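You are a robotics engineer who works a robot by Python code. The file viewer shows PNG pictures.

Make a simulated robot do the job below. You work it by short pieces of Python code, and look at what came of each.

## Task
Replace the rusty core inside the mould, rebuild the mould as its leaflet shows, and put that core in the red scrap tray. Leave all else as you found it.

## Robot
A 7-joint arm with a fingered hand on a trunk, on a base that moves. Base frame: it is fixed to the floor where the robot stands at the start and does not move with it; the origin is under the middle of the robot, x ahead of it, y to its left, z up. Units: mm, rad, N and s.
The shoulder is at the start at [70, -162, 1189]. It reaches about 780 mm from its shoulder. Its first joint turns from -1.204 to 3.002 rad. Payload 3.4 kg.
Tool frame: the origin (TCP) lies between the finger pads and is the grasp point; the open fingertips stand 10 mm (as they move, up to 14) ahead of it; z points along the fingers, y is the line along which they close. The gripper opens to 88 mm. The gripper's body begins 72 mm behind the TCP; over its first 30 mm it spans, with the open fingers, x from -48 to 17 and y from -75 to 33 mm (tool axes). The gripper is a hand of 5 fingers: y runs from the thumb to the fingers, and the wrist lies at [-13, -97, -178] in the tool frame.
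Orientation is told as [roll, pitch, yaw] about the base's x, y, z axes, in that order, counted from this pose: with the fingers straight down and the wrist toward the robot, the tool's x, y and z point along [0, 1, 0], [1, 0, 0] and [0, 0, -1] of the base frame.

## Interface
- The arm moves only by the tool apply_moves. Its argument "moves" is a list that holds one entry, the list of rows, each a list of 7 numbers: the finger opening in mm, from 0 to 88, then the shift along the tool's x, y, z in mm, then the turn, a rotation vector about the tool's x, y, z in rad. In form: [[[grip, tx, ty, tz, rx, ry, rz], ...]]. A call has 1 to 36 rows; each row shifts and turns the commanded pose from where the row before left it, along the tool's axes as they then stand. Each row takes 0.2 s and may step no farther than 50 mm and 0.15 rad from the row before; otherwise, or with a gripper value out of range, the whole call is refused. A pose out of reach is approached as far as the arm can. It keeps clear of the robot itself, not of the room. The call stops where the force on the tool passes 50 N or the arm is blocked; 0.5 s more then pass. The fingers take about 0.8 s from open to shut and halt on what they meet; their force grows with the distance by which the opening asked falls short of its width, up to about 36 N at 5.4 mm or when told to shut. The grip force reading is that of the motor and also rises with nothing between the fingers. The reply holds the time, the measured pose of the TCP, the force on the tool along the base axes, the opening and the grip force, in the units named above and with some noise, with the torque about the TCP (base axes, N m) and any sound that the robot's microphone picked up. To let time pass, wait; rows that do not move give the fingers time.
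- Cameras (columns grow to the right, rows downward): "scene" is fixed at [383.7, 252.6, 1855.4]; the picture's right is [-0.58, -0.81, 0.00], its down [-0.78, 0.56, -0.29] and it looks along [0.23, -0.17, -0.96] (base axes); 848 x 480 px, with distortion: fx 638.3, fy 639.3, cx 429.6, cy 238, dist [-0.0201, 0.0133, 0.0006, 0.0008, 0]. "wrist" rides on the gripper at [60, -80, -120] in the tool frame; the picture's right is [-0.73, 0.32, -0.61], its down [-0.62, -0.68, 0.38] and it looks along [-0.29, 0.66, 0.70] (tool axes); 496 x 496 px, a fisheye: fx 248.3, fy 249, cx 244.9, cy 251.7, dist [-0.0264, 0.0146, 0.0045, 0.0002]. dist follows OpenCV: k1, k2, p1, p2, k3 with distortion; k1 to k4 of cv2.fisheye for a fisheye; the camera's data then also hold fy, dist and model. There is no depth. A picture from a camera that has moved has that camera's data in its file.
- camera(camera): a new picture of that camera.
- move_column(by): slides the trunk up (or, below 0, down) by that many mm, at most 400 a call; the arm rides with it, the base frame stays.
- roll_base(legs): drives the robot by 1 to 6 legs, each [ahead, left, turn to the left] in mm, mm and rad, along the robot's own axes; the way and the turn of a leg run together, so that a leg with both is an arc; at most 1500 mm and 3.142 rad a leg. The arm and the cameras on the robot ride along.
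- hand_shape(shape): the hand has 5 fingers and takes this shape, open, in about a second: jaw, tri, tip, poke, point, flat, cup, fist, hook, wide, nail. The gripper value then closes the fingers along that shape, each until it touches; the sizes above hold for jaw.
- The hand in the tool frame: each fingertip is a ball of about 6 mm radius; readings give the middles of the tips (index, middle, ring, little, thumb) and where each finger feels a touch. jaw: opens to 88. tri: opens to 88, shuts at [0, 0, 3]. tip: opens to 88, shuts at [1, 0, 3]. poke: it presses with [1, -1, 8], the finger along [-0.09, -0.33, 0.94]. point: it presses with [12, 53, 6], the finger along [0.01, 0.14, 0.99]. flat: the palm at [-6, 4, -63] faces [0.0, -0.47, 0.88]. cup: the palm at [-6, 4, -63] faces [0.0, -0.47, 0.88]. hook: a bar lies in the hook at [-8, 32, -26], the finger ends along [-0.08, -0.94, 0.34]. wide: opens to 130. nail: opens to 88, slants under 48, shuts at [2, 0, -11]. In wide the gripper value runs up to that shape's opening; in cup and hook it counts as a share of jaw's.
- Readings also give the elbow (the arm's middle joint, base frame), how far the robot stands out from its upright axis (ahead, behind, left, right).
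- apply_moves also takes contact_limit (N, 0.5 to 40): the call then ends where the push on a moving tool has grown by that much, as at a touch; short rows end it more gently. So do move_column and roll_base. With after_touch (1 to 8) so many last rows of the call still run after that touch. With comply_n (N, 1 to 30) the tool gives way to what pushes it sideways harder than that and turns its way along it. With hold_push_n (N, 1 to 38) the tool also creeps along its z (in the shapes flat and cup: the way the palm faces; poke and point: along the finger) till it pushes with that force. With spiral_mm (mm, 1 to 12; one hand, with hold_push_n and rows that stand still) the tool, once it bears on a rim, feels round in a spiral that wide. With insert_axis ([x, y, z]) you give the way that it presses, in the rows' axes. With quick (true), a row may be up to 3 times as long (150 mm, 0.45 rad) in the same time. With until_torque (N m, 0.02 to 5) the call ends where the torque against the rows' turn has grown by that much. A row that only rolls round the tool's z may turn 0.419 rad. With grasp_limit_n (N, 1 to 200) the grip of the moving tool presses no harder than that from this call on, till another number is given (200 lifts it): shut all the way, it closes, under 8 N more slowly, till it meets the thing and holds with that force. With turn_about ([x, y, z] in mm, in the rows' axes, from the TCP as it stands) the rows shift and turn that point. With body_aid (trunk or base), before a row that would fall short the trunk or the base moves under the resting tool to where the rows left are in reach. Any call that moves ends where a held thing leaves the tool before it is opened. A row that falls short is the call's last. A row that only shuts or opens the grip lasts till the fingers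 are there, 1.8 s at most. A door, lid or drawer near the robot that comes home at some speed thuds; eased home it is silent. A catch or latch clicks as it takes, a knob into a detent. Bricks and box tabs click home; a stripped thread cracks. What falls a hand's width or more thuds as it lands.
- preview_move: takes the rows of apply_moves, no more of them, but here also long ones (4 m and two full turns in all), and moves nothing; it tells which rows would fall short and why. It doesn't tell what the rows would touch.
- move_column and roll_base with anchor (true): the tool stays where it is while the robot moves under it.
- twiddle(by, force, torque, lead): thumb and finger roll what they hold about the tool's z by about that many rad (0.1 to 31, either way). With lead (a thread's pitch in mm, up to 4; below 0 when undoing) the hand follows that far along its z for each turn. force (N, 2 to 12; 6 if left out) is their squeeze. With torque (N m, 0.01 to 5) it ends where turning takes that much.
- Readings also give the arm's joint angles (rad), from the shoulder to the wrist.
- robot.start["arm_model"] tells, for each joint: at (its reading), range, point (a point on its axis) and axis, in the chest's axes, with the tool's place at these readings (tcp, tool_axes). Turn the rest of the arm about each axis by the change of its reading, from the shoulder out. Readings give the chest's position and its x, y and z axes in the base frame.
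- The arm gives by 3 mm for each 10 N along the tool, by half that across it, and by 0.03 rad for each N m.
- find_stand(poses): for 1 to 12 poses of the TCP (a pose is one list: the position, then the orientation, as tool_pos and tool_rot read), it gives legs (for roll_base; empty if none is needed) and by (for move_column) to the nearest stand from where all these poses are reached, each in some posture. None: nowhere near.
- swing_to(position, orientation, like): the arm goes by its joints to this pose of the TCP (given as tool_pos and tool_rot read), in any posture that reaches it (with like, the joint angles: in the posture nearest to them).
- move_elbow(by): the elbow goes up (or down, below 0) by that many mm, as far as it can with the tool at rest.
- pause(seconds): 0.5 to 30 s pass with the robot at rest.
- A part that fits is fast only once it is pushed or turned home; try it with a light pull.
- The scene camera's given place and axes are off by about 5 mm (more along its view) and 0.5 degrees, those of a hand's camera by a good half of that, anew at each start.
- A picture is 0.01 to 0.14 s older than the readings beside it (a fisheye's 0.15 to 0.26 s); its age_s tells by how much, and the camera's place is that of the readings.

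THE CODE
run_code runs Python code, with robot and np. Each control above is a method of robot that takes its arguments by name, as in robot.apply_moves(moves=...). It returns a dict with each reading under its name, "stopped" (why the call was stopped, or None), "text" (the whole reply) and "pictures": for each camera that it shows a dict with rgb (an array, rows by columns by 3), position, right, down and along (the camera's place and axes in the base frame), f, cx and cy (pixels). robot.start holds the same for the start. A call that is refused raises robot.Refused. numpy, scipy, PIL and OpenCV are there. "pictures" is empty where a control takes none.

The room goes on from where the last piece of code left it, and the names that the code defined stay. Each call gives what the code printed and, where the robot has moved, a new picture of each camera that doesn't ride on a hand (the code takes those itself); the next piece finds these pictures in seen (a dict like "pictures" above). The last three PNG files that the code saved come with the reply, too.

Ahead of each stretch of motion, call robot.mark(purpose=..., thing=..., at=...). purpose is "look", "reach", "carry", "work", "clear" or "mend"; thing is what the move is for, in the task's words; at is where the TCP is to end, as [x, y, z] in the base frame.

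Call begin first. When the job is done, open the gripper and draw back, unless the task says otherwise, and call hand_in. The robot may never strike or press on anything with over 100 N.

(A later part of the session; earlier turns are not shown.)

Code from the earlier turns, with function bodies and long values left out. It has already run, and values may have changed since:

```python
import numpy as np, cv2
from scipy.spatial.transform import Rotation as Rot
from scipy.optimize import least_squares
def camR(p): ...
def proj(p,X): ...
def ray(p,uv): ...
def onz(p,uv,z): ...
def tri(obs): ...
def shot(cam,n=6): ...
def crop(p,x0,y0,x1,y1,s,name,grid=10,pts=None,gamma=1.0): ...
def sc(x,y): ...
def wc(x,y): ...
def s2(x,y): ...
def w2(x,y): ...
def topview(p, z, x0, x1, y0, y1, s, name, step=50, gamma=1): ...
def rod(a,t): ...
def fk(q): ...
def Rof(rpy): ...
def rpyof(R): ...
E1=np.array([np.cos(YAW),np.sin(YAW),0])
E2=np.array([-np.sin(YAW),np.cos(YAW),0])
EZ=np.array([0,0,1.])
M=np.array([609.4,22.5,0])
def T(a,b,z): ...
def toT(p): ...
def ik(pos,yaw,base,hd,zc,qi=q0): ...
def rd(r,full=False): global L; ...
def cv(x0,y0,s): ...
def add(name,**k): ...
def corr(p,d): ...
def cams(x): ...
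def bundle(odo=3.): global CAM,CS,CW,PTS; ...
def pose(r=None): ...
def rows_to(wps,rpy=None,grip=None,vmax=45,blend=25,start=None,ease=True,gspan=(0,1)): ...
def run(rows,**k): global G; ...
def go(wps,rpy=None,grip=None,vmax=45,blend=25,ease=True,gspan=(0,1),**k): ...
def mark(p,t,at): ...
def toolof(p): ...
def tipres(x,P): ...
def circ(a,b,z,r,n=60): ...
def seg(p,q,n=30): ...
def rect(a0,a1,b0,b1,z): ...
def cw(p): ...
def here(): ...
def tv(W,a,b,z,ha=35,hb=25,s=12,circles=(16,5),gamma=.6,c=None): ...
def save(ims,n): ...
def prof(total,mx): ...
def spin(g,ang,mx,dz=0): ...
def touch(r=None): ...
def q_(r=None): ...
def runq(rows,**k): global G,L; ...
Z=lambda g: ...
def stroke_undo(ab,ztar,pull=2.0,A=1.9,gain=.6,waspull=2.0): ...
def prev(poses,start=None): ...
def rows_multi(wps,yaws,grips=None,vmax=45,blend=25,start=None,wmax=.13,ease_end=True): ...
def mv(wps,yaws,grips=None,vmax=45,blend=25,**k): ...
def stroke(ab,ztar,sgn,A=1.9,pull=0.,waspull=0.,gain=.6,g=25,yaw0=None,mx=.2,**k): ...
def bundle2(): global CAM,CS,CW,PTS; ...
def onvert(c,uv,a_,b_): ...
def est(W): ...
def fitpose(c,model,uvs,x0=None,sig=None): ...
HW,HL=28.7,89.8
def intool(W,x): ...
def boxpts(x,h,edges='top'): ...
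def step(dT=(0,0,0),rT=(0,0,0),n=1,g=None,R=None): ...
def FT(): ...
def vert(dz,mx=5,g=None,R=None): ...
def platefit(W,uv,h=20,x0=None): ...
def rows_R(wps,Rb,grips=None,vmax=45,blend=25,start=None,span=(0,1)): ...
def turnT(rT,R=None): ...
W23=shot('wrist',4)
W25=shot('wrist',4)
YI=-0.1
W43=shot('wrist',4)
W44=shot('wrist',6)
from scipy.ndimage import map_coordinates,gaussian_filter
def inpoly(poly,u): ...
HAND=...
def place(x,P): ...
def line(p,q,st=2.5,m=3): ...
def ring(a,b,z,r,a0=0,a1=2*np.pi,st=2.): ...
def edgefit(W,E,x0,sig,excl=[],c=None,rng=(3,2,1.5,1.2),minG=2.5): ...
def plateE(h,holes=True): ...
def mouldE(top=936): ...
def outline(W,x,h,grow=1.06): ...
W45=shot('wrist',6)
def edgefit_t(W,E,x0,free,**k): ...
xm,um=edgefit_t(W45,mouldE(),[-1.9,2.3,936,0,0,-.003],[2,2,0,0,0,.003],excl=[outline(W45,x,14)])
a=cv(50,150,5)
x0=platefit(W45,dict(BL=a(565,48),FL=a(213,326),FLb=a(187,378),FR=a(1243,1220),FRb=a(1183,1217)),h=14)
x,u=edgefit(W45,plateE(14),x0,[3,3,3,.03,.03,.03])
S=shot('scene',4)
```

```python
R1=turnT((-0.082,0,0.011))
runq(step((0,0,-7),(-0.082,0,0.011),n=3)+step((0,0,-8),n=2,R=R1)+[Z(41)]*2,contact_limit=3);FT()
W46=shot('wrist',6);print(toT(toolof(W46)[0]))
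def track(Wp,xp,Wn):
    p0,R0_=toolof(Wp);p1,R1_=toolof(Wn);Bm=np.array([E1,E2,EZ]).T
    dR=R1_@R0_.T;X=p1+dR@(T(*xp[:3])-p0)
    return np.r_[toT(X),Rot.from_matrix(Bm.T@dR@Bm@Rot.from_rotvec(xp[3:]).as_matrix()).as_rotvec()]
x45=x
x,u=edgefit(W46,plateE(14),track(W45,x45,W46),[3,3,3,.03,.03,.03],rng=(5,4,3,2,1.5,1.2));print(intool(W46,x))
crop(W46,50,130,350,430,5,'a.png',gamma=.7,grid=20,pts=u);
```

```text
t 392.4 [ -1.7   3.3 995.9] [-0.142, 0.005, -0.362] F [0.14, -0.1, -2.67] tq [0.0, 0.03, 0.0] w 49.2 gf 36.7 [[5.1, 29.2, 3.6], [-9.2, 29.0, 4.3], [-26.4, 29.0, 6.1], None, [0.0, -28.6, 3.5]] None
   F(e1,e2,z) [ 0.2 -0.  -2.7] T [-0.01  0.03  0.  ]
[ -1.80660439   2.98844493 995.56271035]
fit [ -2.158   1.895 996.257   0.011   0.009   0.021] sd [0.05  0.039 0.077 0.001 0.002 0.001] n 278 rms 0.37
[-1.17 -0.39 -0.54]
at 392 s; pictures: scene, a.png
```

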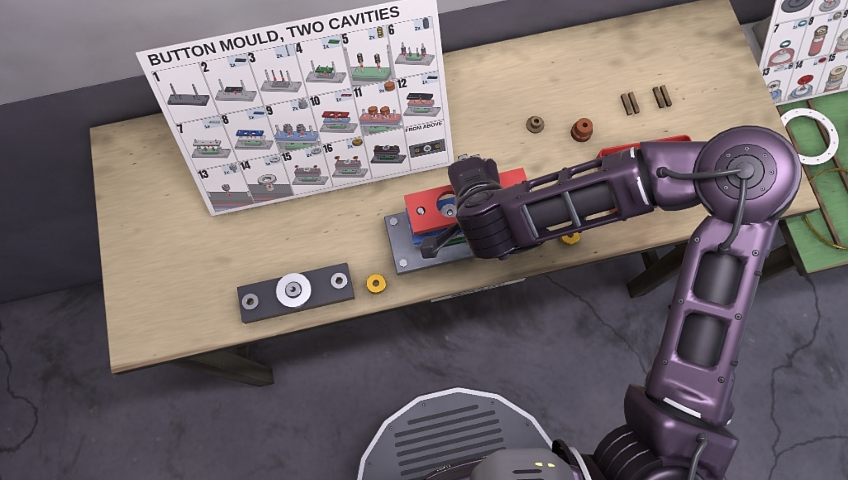

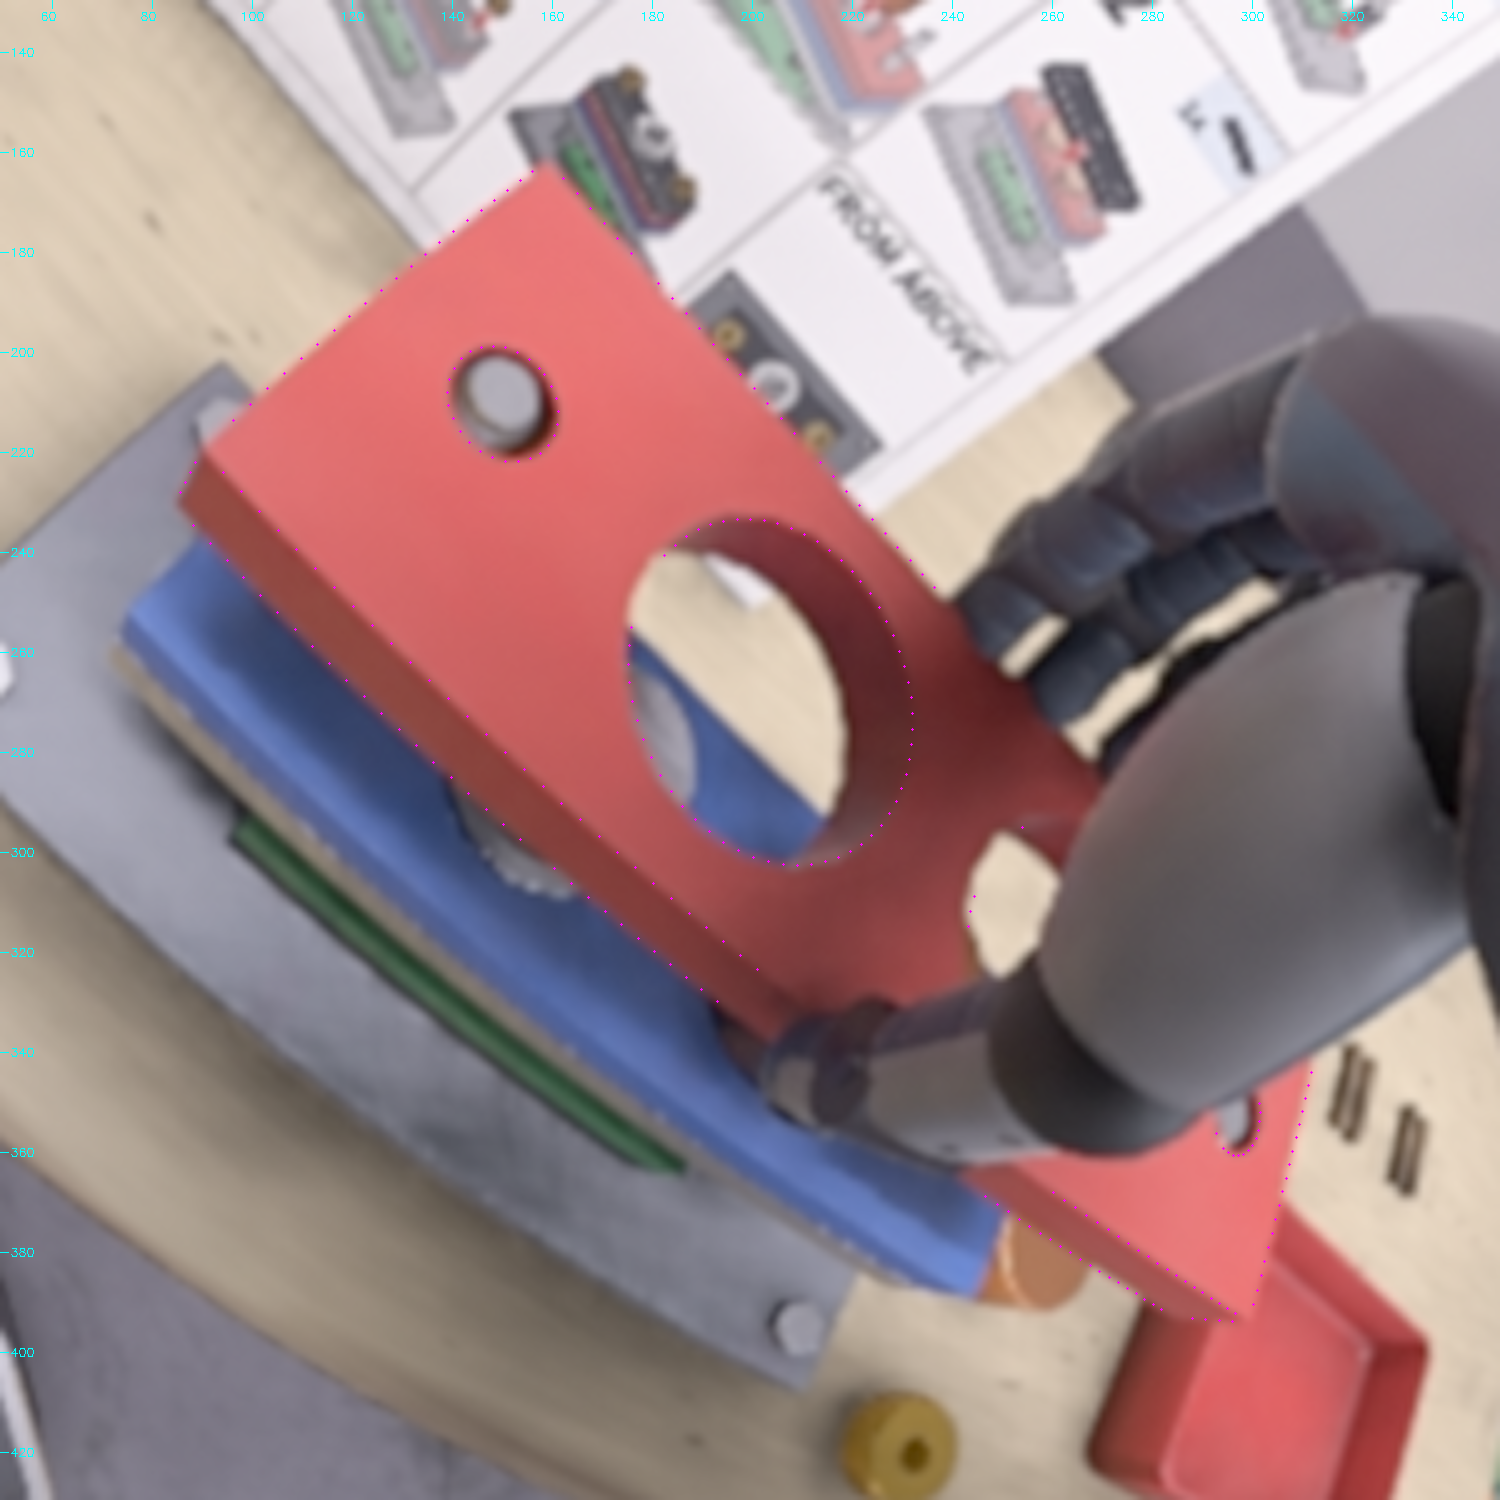

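```python
R1=turnT((-0.008,-0.005,-0.016))
runq(step((0,0.2,-4),(-0.008,-0.005,-0.016))+step((0,0,-48),n=14,R=R1),contact_limit=4.5);FT()
x46=x
W47=shot('wrist',6);print(toT(toolof(W47)[0]))
x,u=edgefit(W47,plateE(14,False),track(W46,x46,W47),[3,3,3,.03,.03,.03],rng=(5,4,3,2,1.5,1.2));print(intool(W47,x))
crop(W47,50,130,350,430,5,'a.png',gamma=.7,grid=20,pts=u);
```

```text
t 394.2 [ -3.6   3.4 977.8] [-0.157, 0.001, -0.374] F [1.3, 2.9, -2.6] tq [-0.07, -0.01, 0.1] w 40.3 gf 35.8 [[5.2, 29.8, 3.0], [-9.1, 29.5, 4.0], [-24.9, 29.1, 6.2], None, [1.1, -28.1, 2.7]] stopped in row 7: the force on the tool changed by as much as was asked; the commanded pose now lies on the row's line, as far along as the tool got
   F(e1,e2,z) [ 0.1  3.2 -2.6] T [-0.06 -0.04  0.1 ]
[ -2.98763757   2.70177719 979.42109308]
fit [ -4.396   0.735 983.013   0.024   0.005   0.033] sd [0.096 0.09  0.196 0.003 0.003 0.001] n 139 rms 0.32
[-2.48 -1.45 -3.24]
at 394 s; pictures: scene, a.png
```

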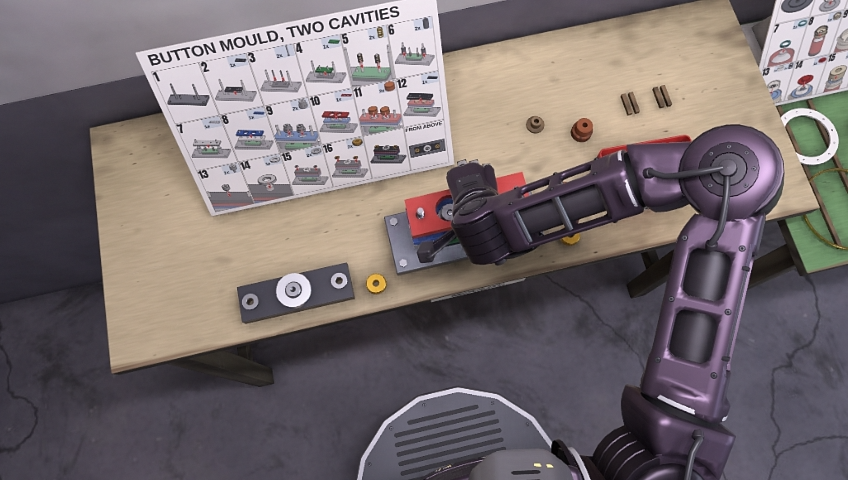

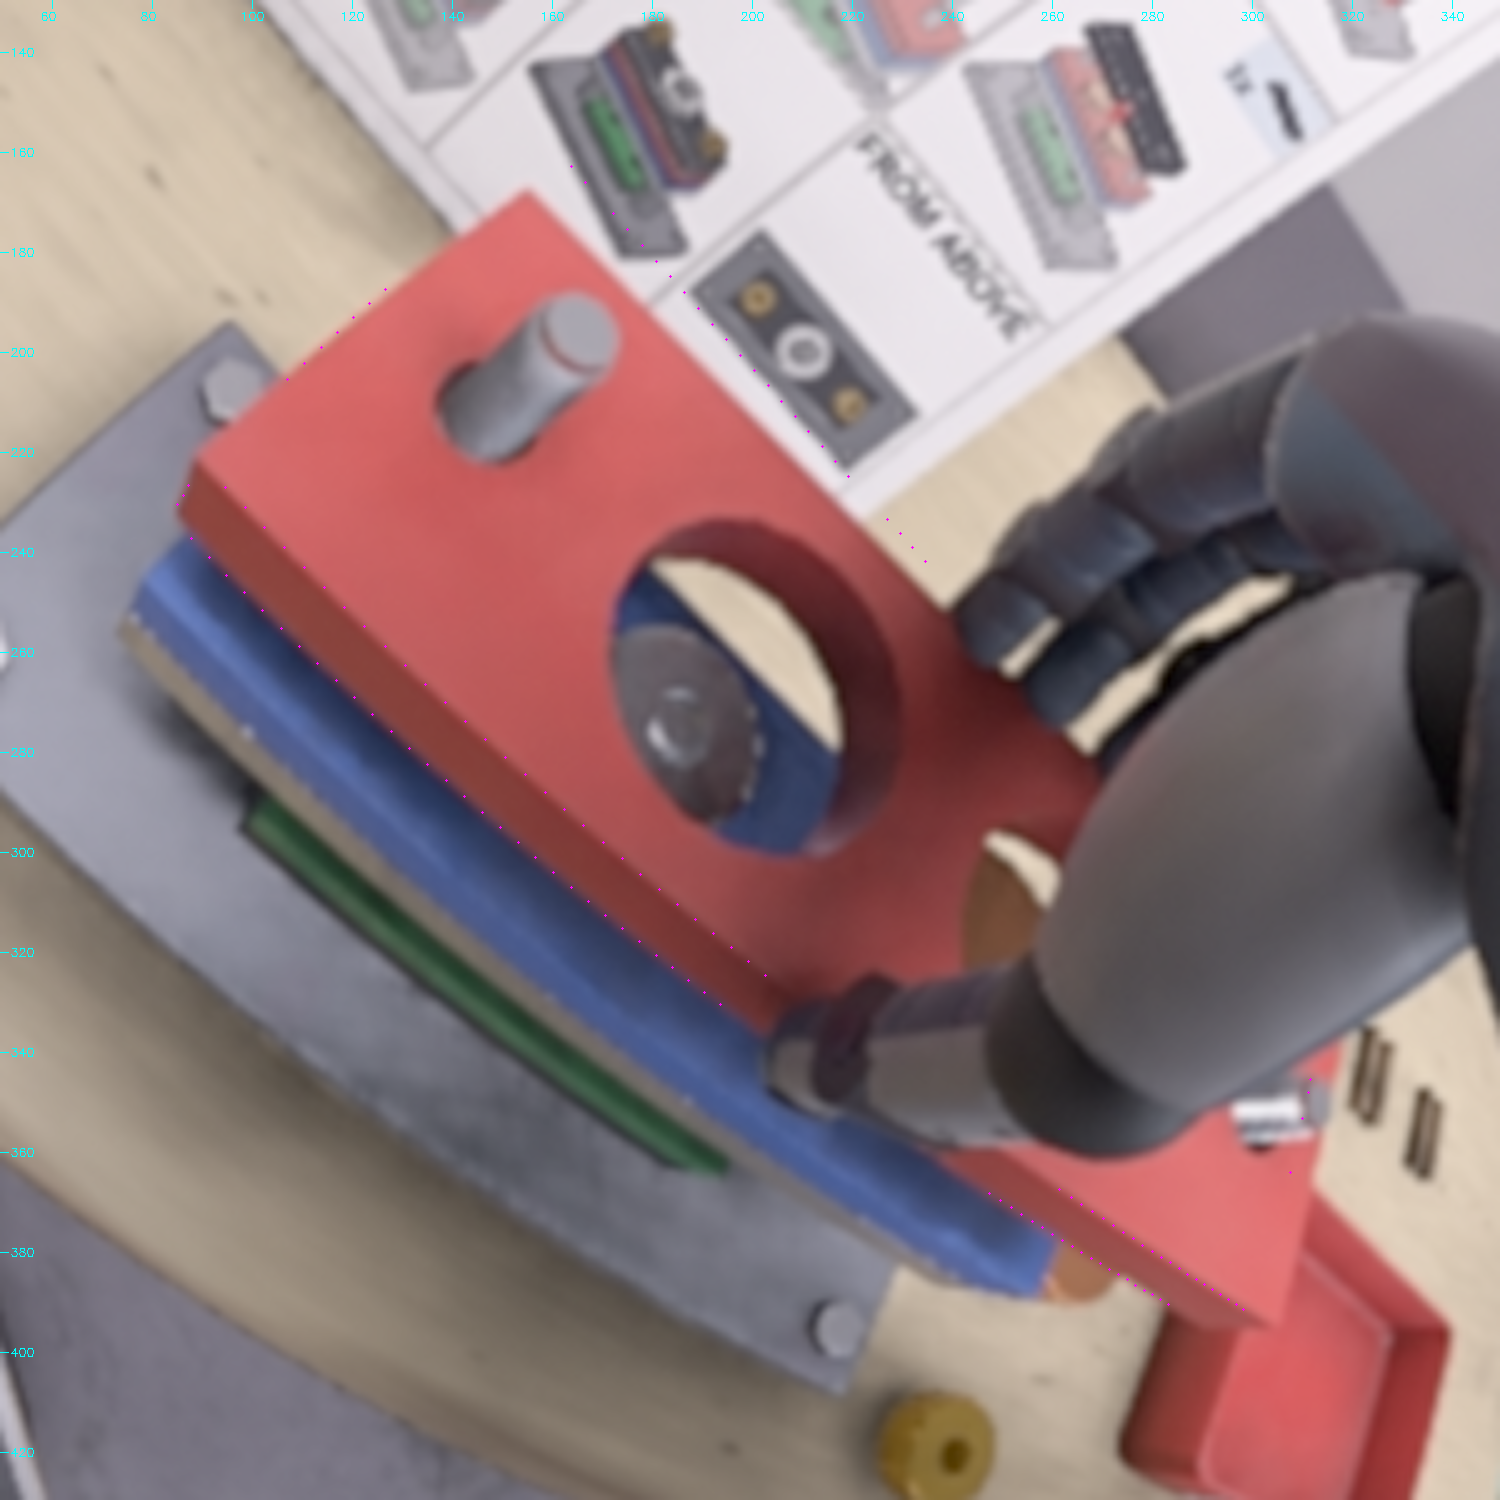

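```python
a=cv(50,130,5)
x0=platefit(W47,dict(BL=a(528,184),FL=a(198,458),FLb=a(176,514),FR=a(1281,1326),FRb=a(1210,1327)),h=14)
x,u=edgefit(W47,plateE(14,False)+ring(0,28,0,20),x0,[3,3,3,.03,.03,.03]);print(intool(W47,x))
xm,um=edgefit_t(W47,mouldE(),[-1.9,2.3,936,0,0,-.003],[2,2,0,0,0,.003],excl=[outline(W47,x,14)])
for s in (72,-72): print('hole bottom',toT(place(x,np.array([[0,s,-14.]]))[0]).round(1))
crop(W47,50,130,350,430,4,'a.png',gamma=.7,grid=20,pts=np.r_[u,um]);
```

```text
plate [ -2.656   2.521 979.942  -0.091   0.005  -0.015] [0.223 0.219 0.326 0.007 0.008 0.003] [[0.4, 0.2], [-0.5, -0.3], [0.2, 0.3], [0.2, 0.2], [-0.2, -0.3]] in tool [-0.27  0.33 -0.49]
fit [ -3.041   2.454 979.574  -0.082   0.02   -0.014] sd [0.049 0.045 0.076 0.001 0.002 0.001] n 245 rms 0.27
[-0.27 -0.06 -0.11]
fit [ -1.609   1.572 936.     -0.      0.      0.002] sd [0.038 0.096 0.    0.    0.    0.001] n 126 rms 0.45
hole bottom [ -2.4  73.1 959.7]
hole bottom [ -4.3 -70.4 971.5]
at 394 s; pictures: a.png
```

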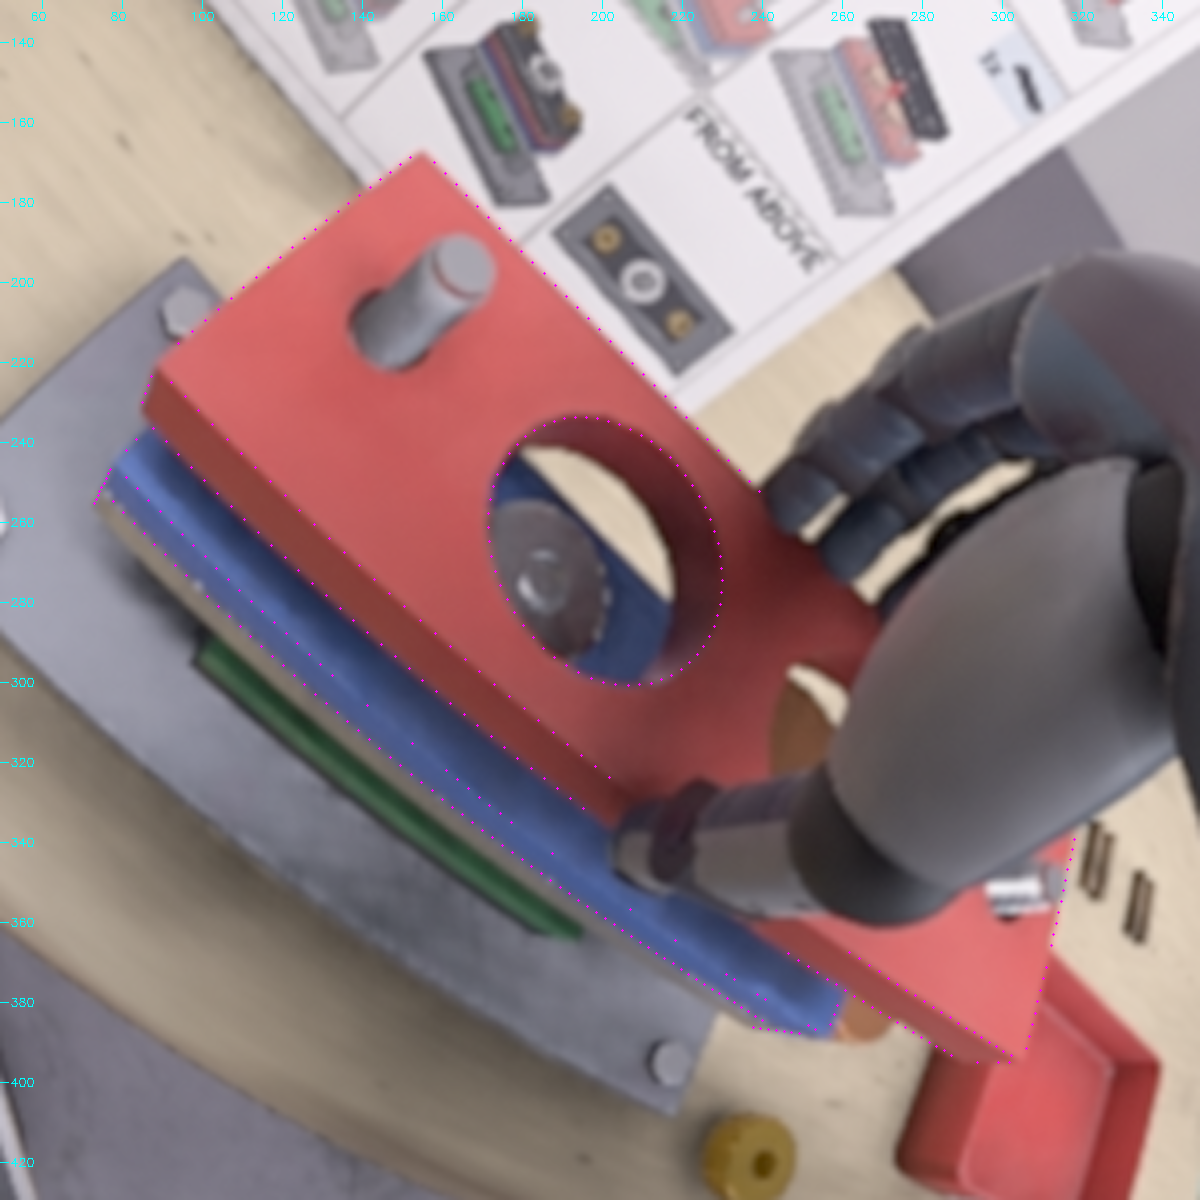

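```python
x47=x
runq(step((1.2,0.7,1.0),(0.02,0,0.018),n=2)+[Z(41)]*3);FT()
W48=shot('wrist',6);print(toT(toolof(W48)[0]))
def multifit(W,E,x0,tilts=(-.06,-.03,0,.03,.06,.09),h=14):
    import io,contextlib
    best=None
    for t in tilts:
        y=np.array(x0,float);y[3]+=t
        buf=io.StringIO()
        with contextlib.redirect_stdout(buf): xx,uu=edgefit(W,E,y,[3,3,3,.05,.03,.03],rng=(4,3,2,1.5,1.2))
        if best is None or len(uu)>len(best[1]): best=(xx,uu,buf.getvalue())
    print(best[2].strip(),'in tool',intool(W,best[0]))
    for s in (72,-72): print('   hole bottom',toT(place(best[0],np.array([[0,s,-float(h)]]))[0]).round(1))
    return best[0],best[1]
x,u=multifit(W48,plateE(14,False)+ring(0,28,0,20),track(W47,x47,W48))
crop(W48,50,130,350,430,4,'a.png',gamma=.7,grid=20,pts=u);
```

```text
t 395.6 [ -0.6   2.  980.4] [-0.131, -0.004, -0.361] F [-0.97, 0.69, -0.8] tq [0.02, -0.05, -0.01] w 38.4 gf 0.0 None stopped in row 5: the held thing left the tool; the commanded pose is now the measured one
   F(e1,e2,z) [-1.2  0.3 -0.8] T [ 0.04 -0.04 -0.01]
[ -1.57313062   2.14774557 979.17499549]
fit [ -2.113   1.455 980.557  -0.01    0.019  -0.008] sd [0.107 0.083 0.144 0.002 0.003 0.002] n 97 rms 0.52 in tool [-0.85 -0.56 -1.28]
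   hole bottom [ -1.8  73.3 965.9]
   hole bottom [ -3.  -70.7 967.3]
at 396 s; pictures: scene, a.png
```

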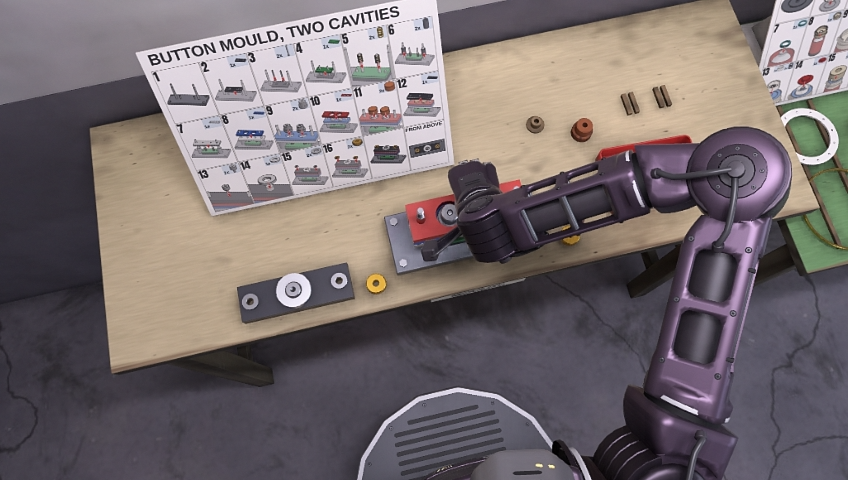

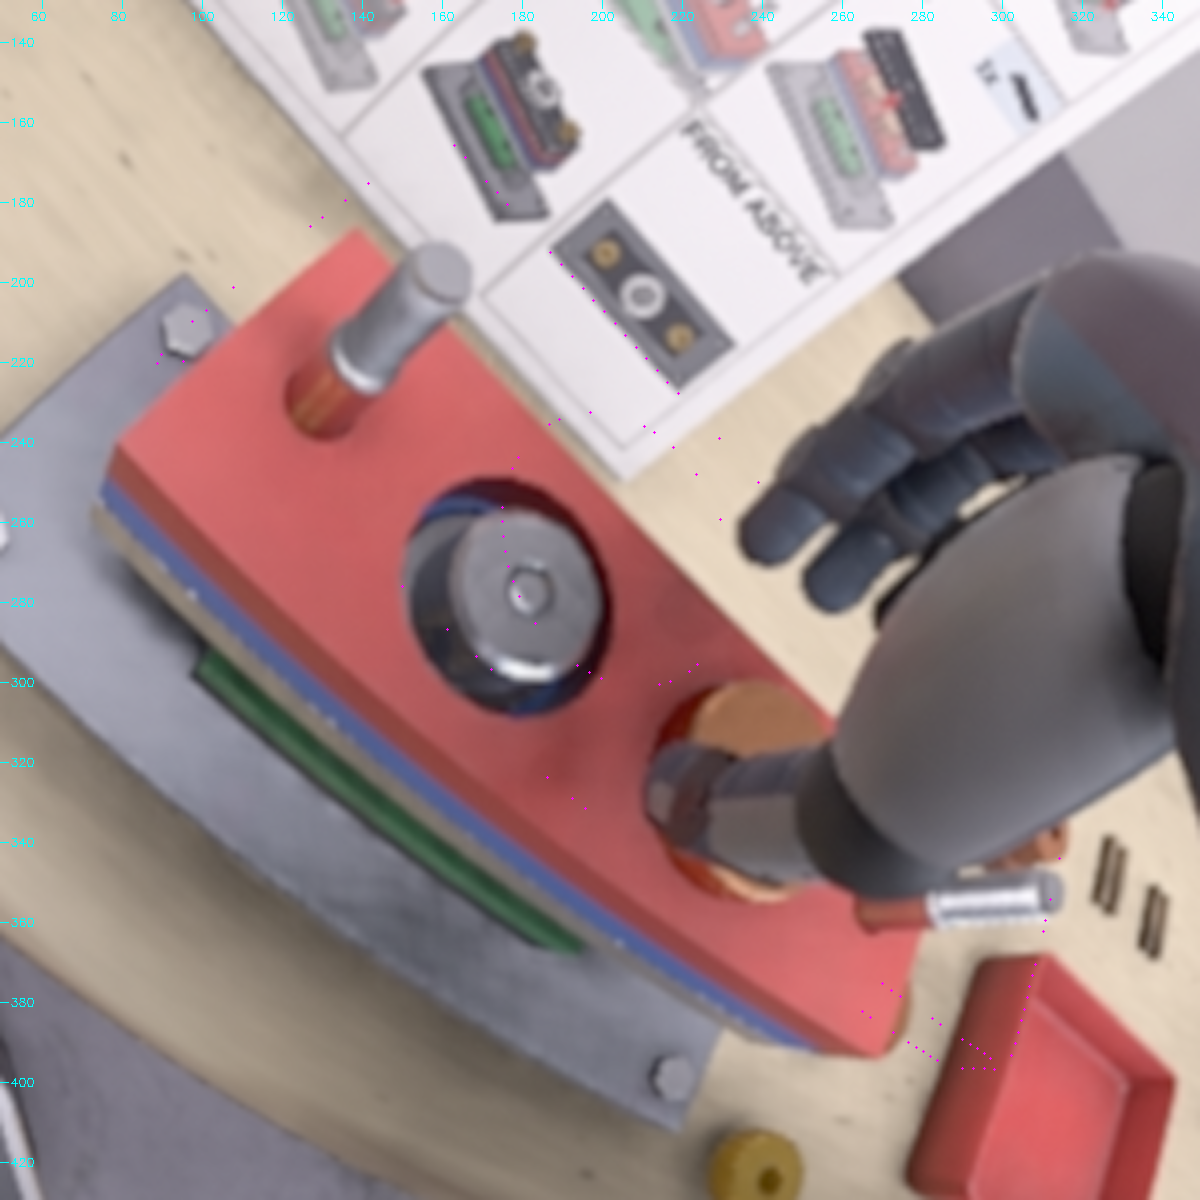

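```python
print(L['text'])
x,u=edgefit(W48,plateE(14,False)+ring(0,28,0,20),[-1.9,2,950,0,0,0],[3,3,3,.03,.03,.03])
xm,um=edgefit_t(W48,line((-HW,HL,-14),(-HW,-HL,-14))+line((-HW,HL,0),(-HW,HL,-26))+line((-HW,-HL,0),(-HW,-HL,-26)),[-1.9,2.3,936,0,0,-.003],[2,2,0,0,0,.003])
x23,u23=edgefit(W23,plateE(14,False),[-1.9,2,950,0,0,0],[3,3,3,.03,.03,.03])
crop(W48,60,170,330,420,6,'a.png',gamma=.7,grid=20,pts=np.r_[u,proj(cw(W48),circ(x[0],x[1]+28,954,13)+circ(x[0],x[1]-28,959.5,19.3))]);
```

```text
time_s: 395.6
tool_pos: [609.6, 24.6, 980.4]
tool_rot: [-0.131, -0.004, -0.361]
contact_force: [0.6, -0.8, -0.9]
mean force: [-0.97, 0.69, -0.8]
torque: [0.02, -0.05, -0.01]
width: 38.4
gripper_force: 0.0
shape: jaw
fingertips: [[5.1, 26.3, 3.3], [-10.0, 25.6, 3.1], [-22.5, 26.8, 0.2], [-35.1, 28.0, -10.2], [-0.6, -26.3, 2.8]]
joint angles: [1.988, 0.555, -2.194, 2.199, -2.208, 1.215, -1.4]
elbow: [395.3, -121.5, 1285.7]
joints allow a turn about the tool's z of: [1.571, -0.873]
trunk travel left (down, up): [-675.0, 265.0]
robot x, y, heading: [212.9, 289.0, -0.4]
stands out: [524.0, 261.0, 261.0, 379.0]
chest position: [212.4, 286.4, 1188.5]
chest axes: [[0.9206, -0.3904, -0.0007], [0.3904, 0.9206, 0.0014], [0.0001, -0.0015, 1.0]]
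stopped in row 5: the held thing left the tool; the commanded pose is now the measured one
fit [ -3.056   1.917 950.619  -0.003  -0.011   0.001] sd [0.044 0.041 0.095 0.002 0.002 0.001] n 278 rms 0.2
fit [ -2.347   1.74  936.     -0.      0.      0.002] sd [0.038 0.12  0.    0.    0.    0.001] n 86 rms 0.33
fit [ -0.64    3.238 949.453  -0.006  -0.02   -0.001] sd [0.056 0.1   0.131 0.003 0.003 0.001] n 201 rms 0.21
at 396 s; pictures: a.png
```

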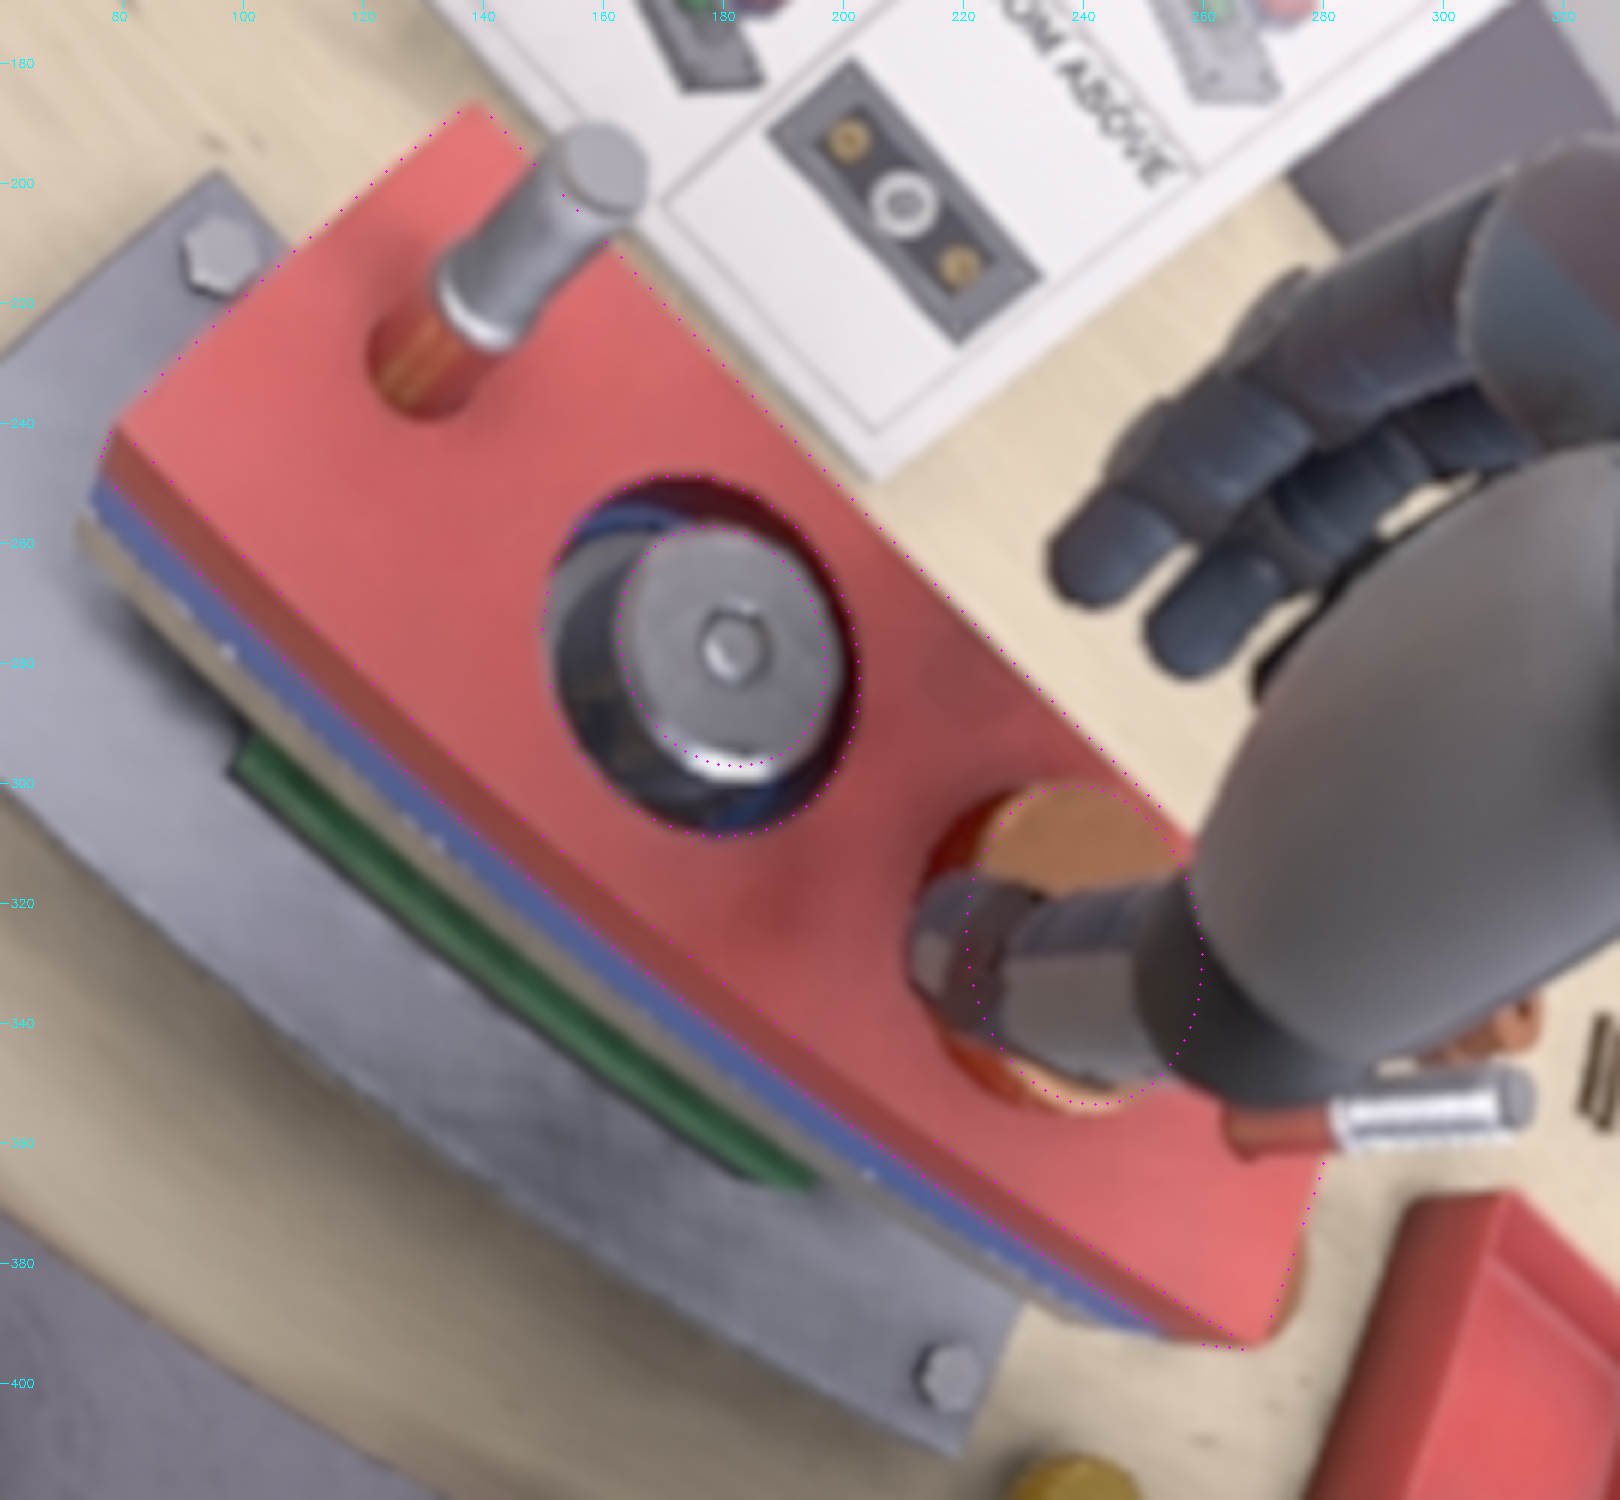

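```python
p=toT(est(W48)[0]);G=41
mark('reach','left cavity insert',T(16,-173,860.5))
Rg=Rof([0,0,-.42])
rows=rows_R([T(p[0],p[1],1028),T(16,-173,1028),T(16,-173,900)],Rg,grips=[46,54,54],blend=[25,65],vmax=45,span=(.1,.7),start=est(W48))
runq(rows+vert(-16,mx=7,g=54,R=Rg)+[Z(54)]*2)
W49=shot('wrist',4);print(toT(toolof(W49)[0]))
S7=shot('scene',6)
save([tv(W49,17,-175,865.5,ha=30,hb=30,circles=(19.3,)),tv(W49,17,-175,841.7,ha=30,hb=30,circles=(19.3,))],'a.png')
crop(S7,375,165,555,285,8,'b.png');
```

```text
t 399.0 [  15.4 -173.7  885.6] [0.0, -0.003, -0.424] F [-0.15, 0.15, -0.4] tq [-0.02, 0.0, 0.01] w 54.3 gf 0.0 None None
[  14.99934112 -172.81572947  883.38529363]
at 399 s; pictures: scene, a.png, b.png
```

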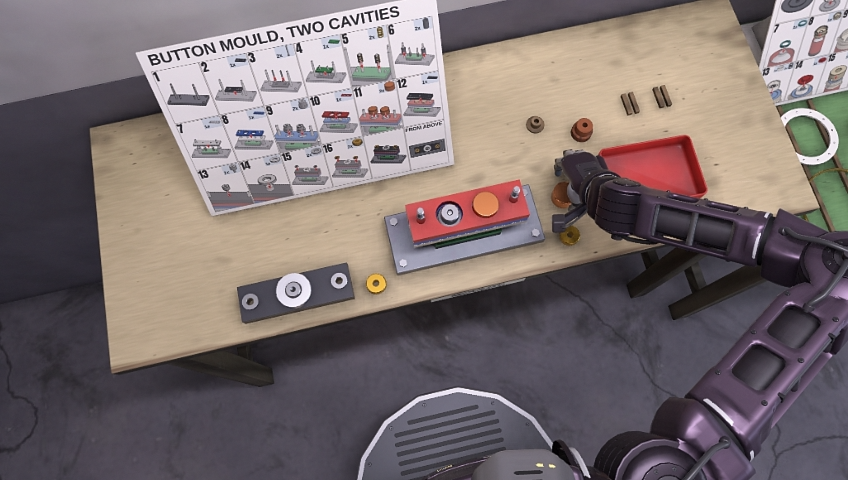

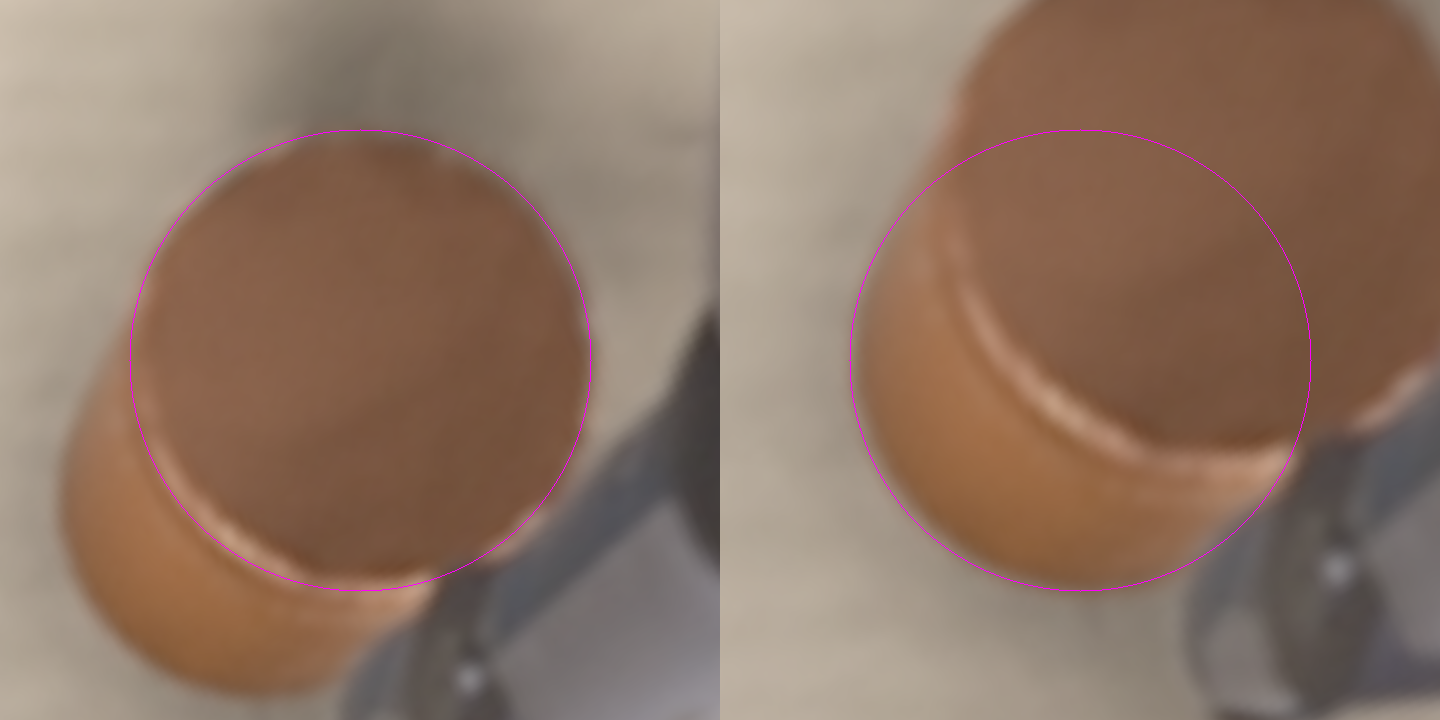

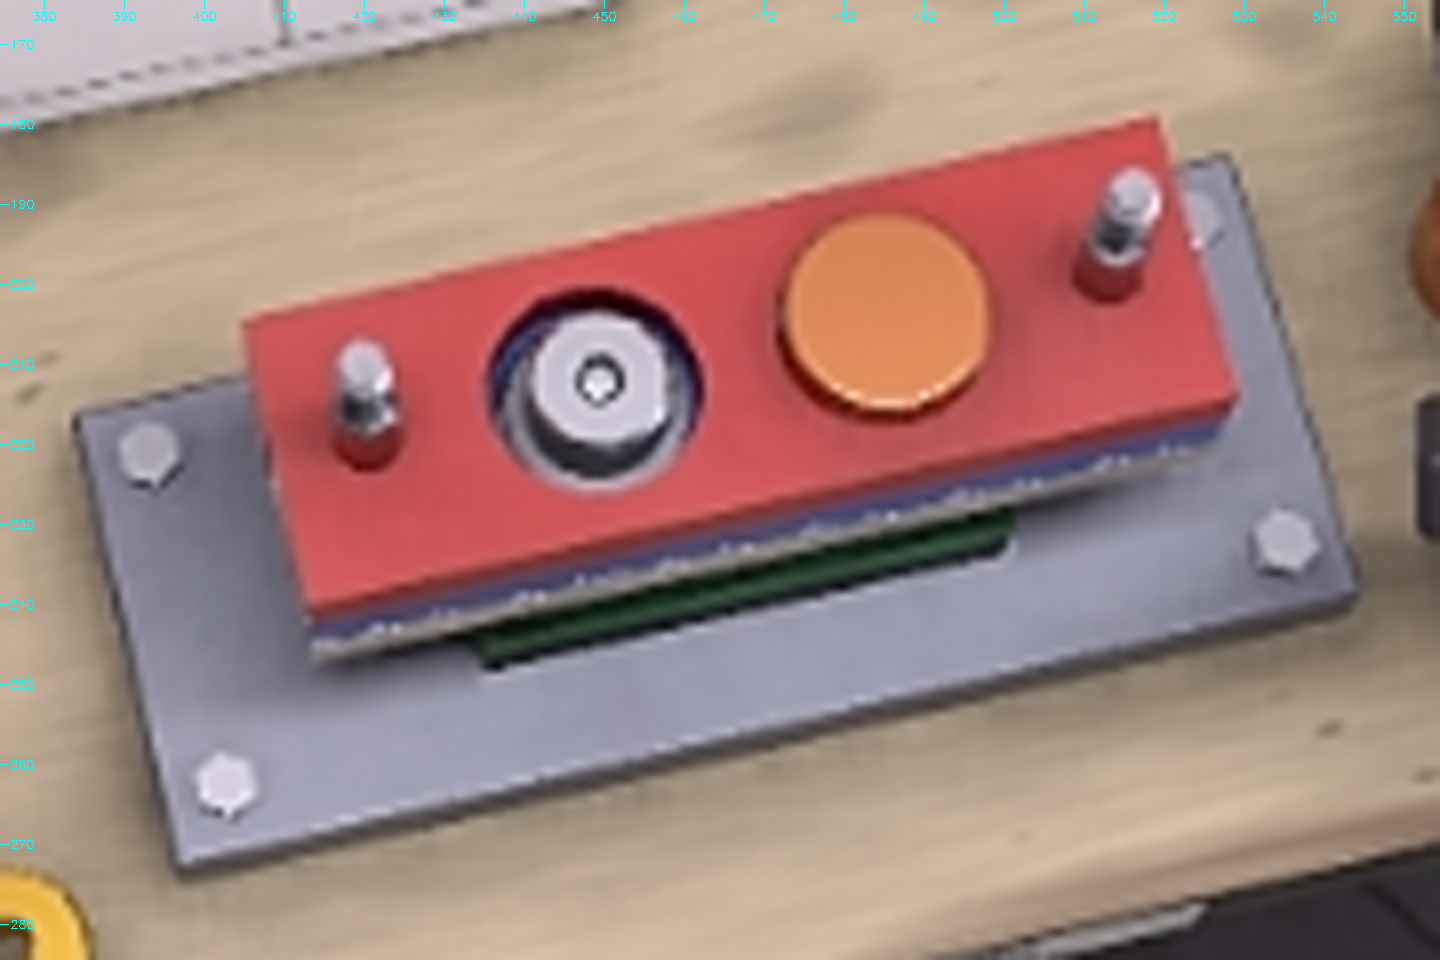

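```python
runq(vert(-24,mx=8,g=52)+[Z(29),Z(29)],grasp_limit_n=10);FT()
W50=shot('wrist',4);p=toT(est(W50)[0]);print(toT(toolof(W50)[0]))
crop(W50,170,240,290,360,6,'b.png',gamma=.7,grid=20)
t=touch()
if t and t[0] and t[4]:
    mark('carry','left cavity insert',T(-3.3,32,961))
    Rg=Rof([0,0,YI])
    rows=rows_R([T(p[0],p[1],1032),T(-3.3,32,1032),T(-3.3,32,1000)],Rg,blend=[65,18],vmax=42,span=(.3,.85),start=est(W50))
    runq(rows+vert(-21,mx=6,R=Rg)+[Z(29)]*3)
    W51=shot('wrist',6);print(toT(toolof(W51)[0]))
    crop(W51,100,200,350,430,6,'a.png',gamma=.7,grid=20);
```

```text
t 401.3 [  15.4 -171.9  860.7] [0.0, -0.003, -0.424] F [0.01, 0.35, 0.04] tq [-0.02, -0.02, -0.01] w 33.9 gf 6.8 [[4.3, 18.7, 2.3], [-9.5, 19.8, 3.3], None, None, [-0.1, -17.6, 1.3]] None
   F(e1,e2,z) [-0.1  0.3  0. ] T [-0.01 -0.03 -0.01]
[  13.99254795 -171.07182126  860.08077328]
t 405.2 [ -0.5  31.2 977.6] [-0.002, 0.001, -0.101] F [-0.01, 0.26, -1.37] tq [0.01, 0.0, 0.02] w 31.8 gf 10.5 [[3.7, 17.7, 3.3], [-9.8, 19.7, 2.2], [-19.4, 15.7, 0.3], None, [0.2, -18.1, 2.2]] None
[ -0.09533647  30.47534348 977.92818342]
at 405 s; pictures: scene, b.png, a.png
```

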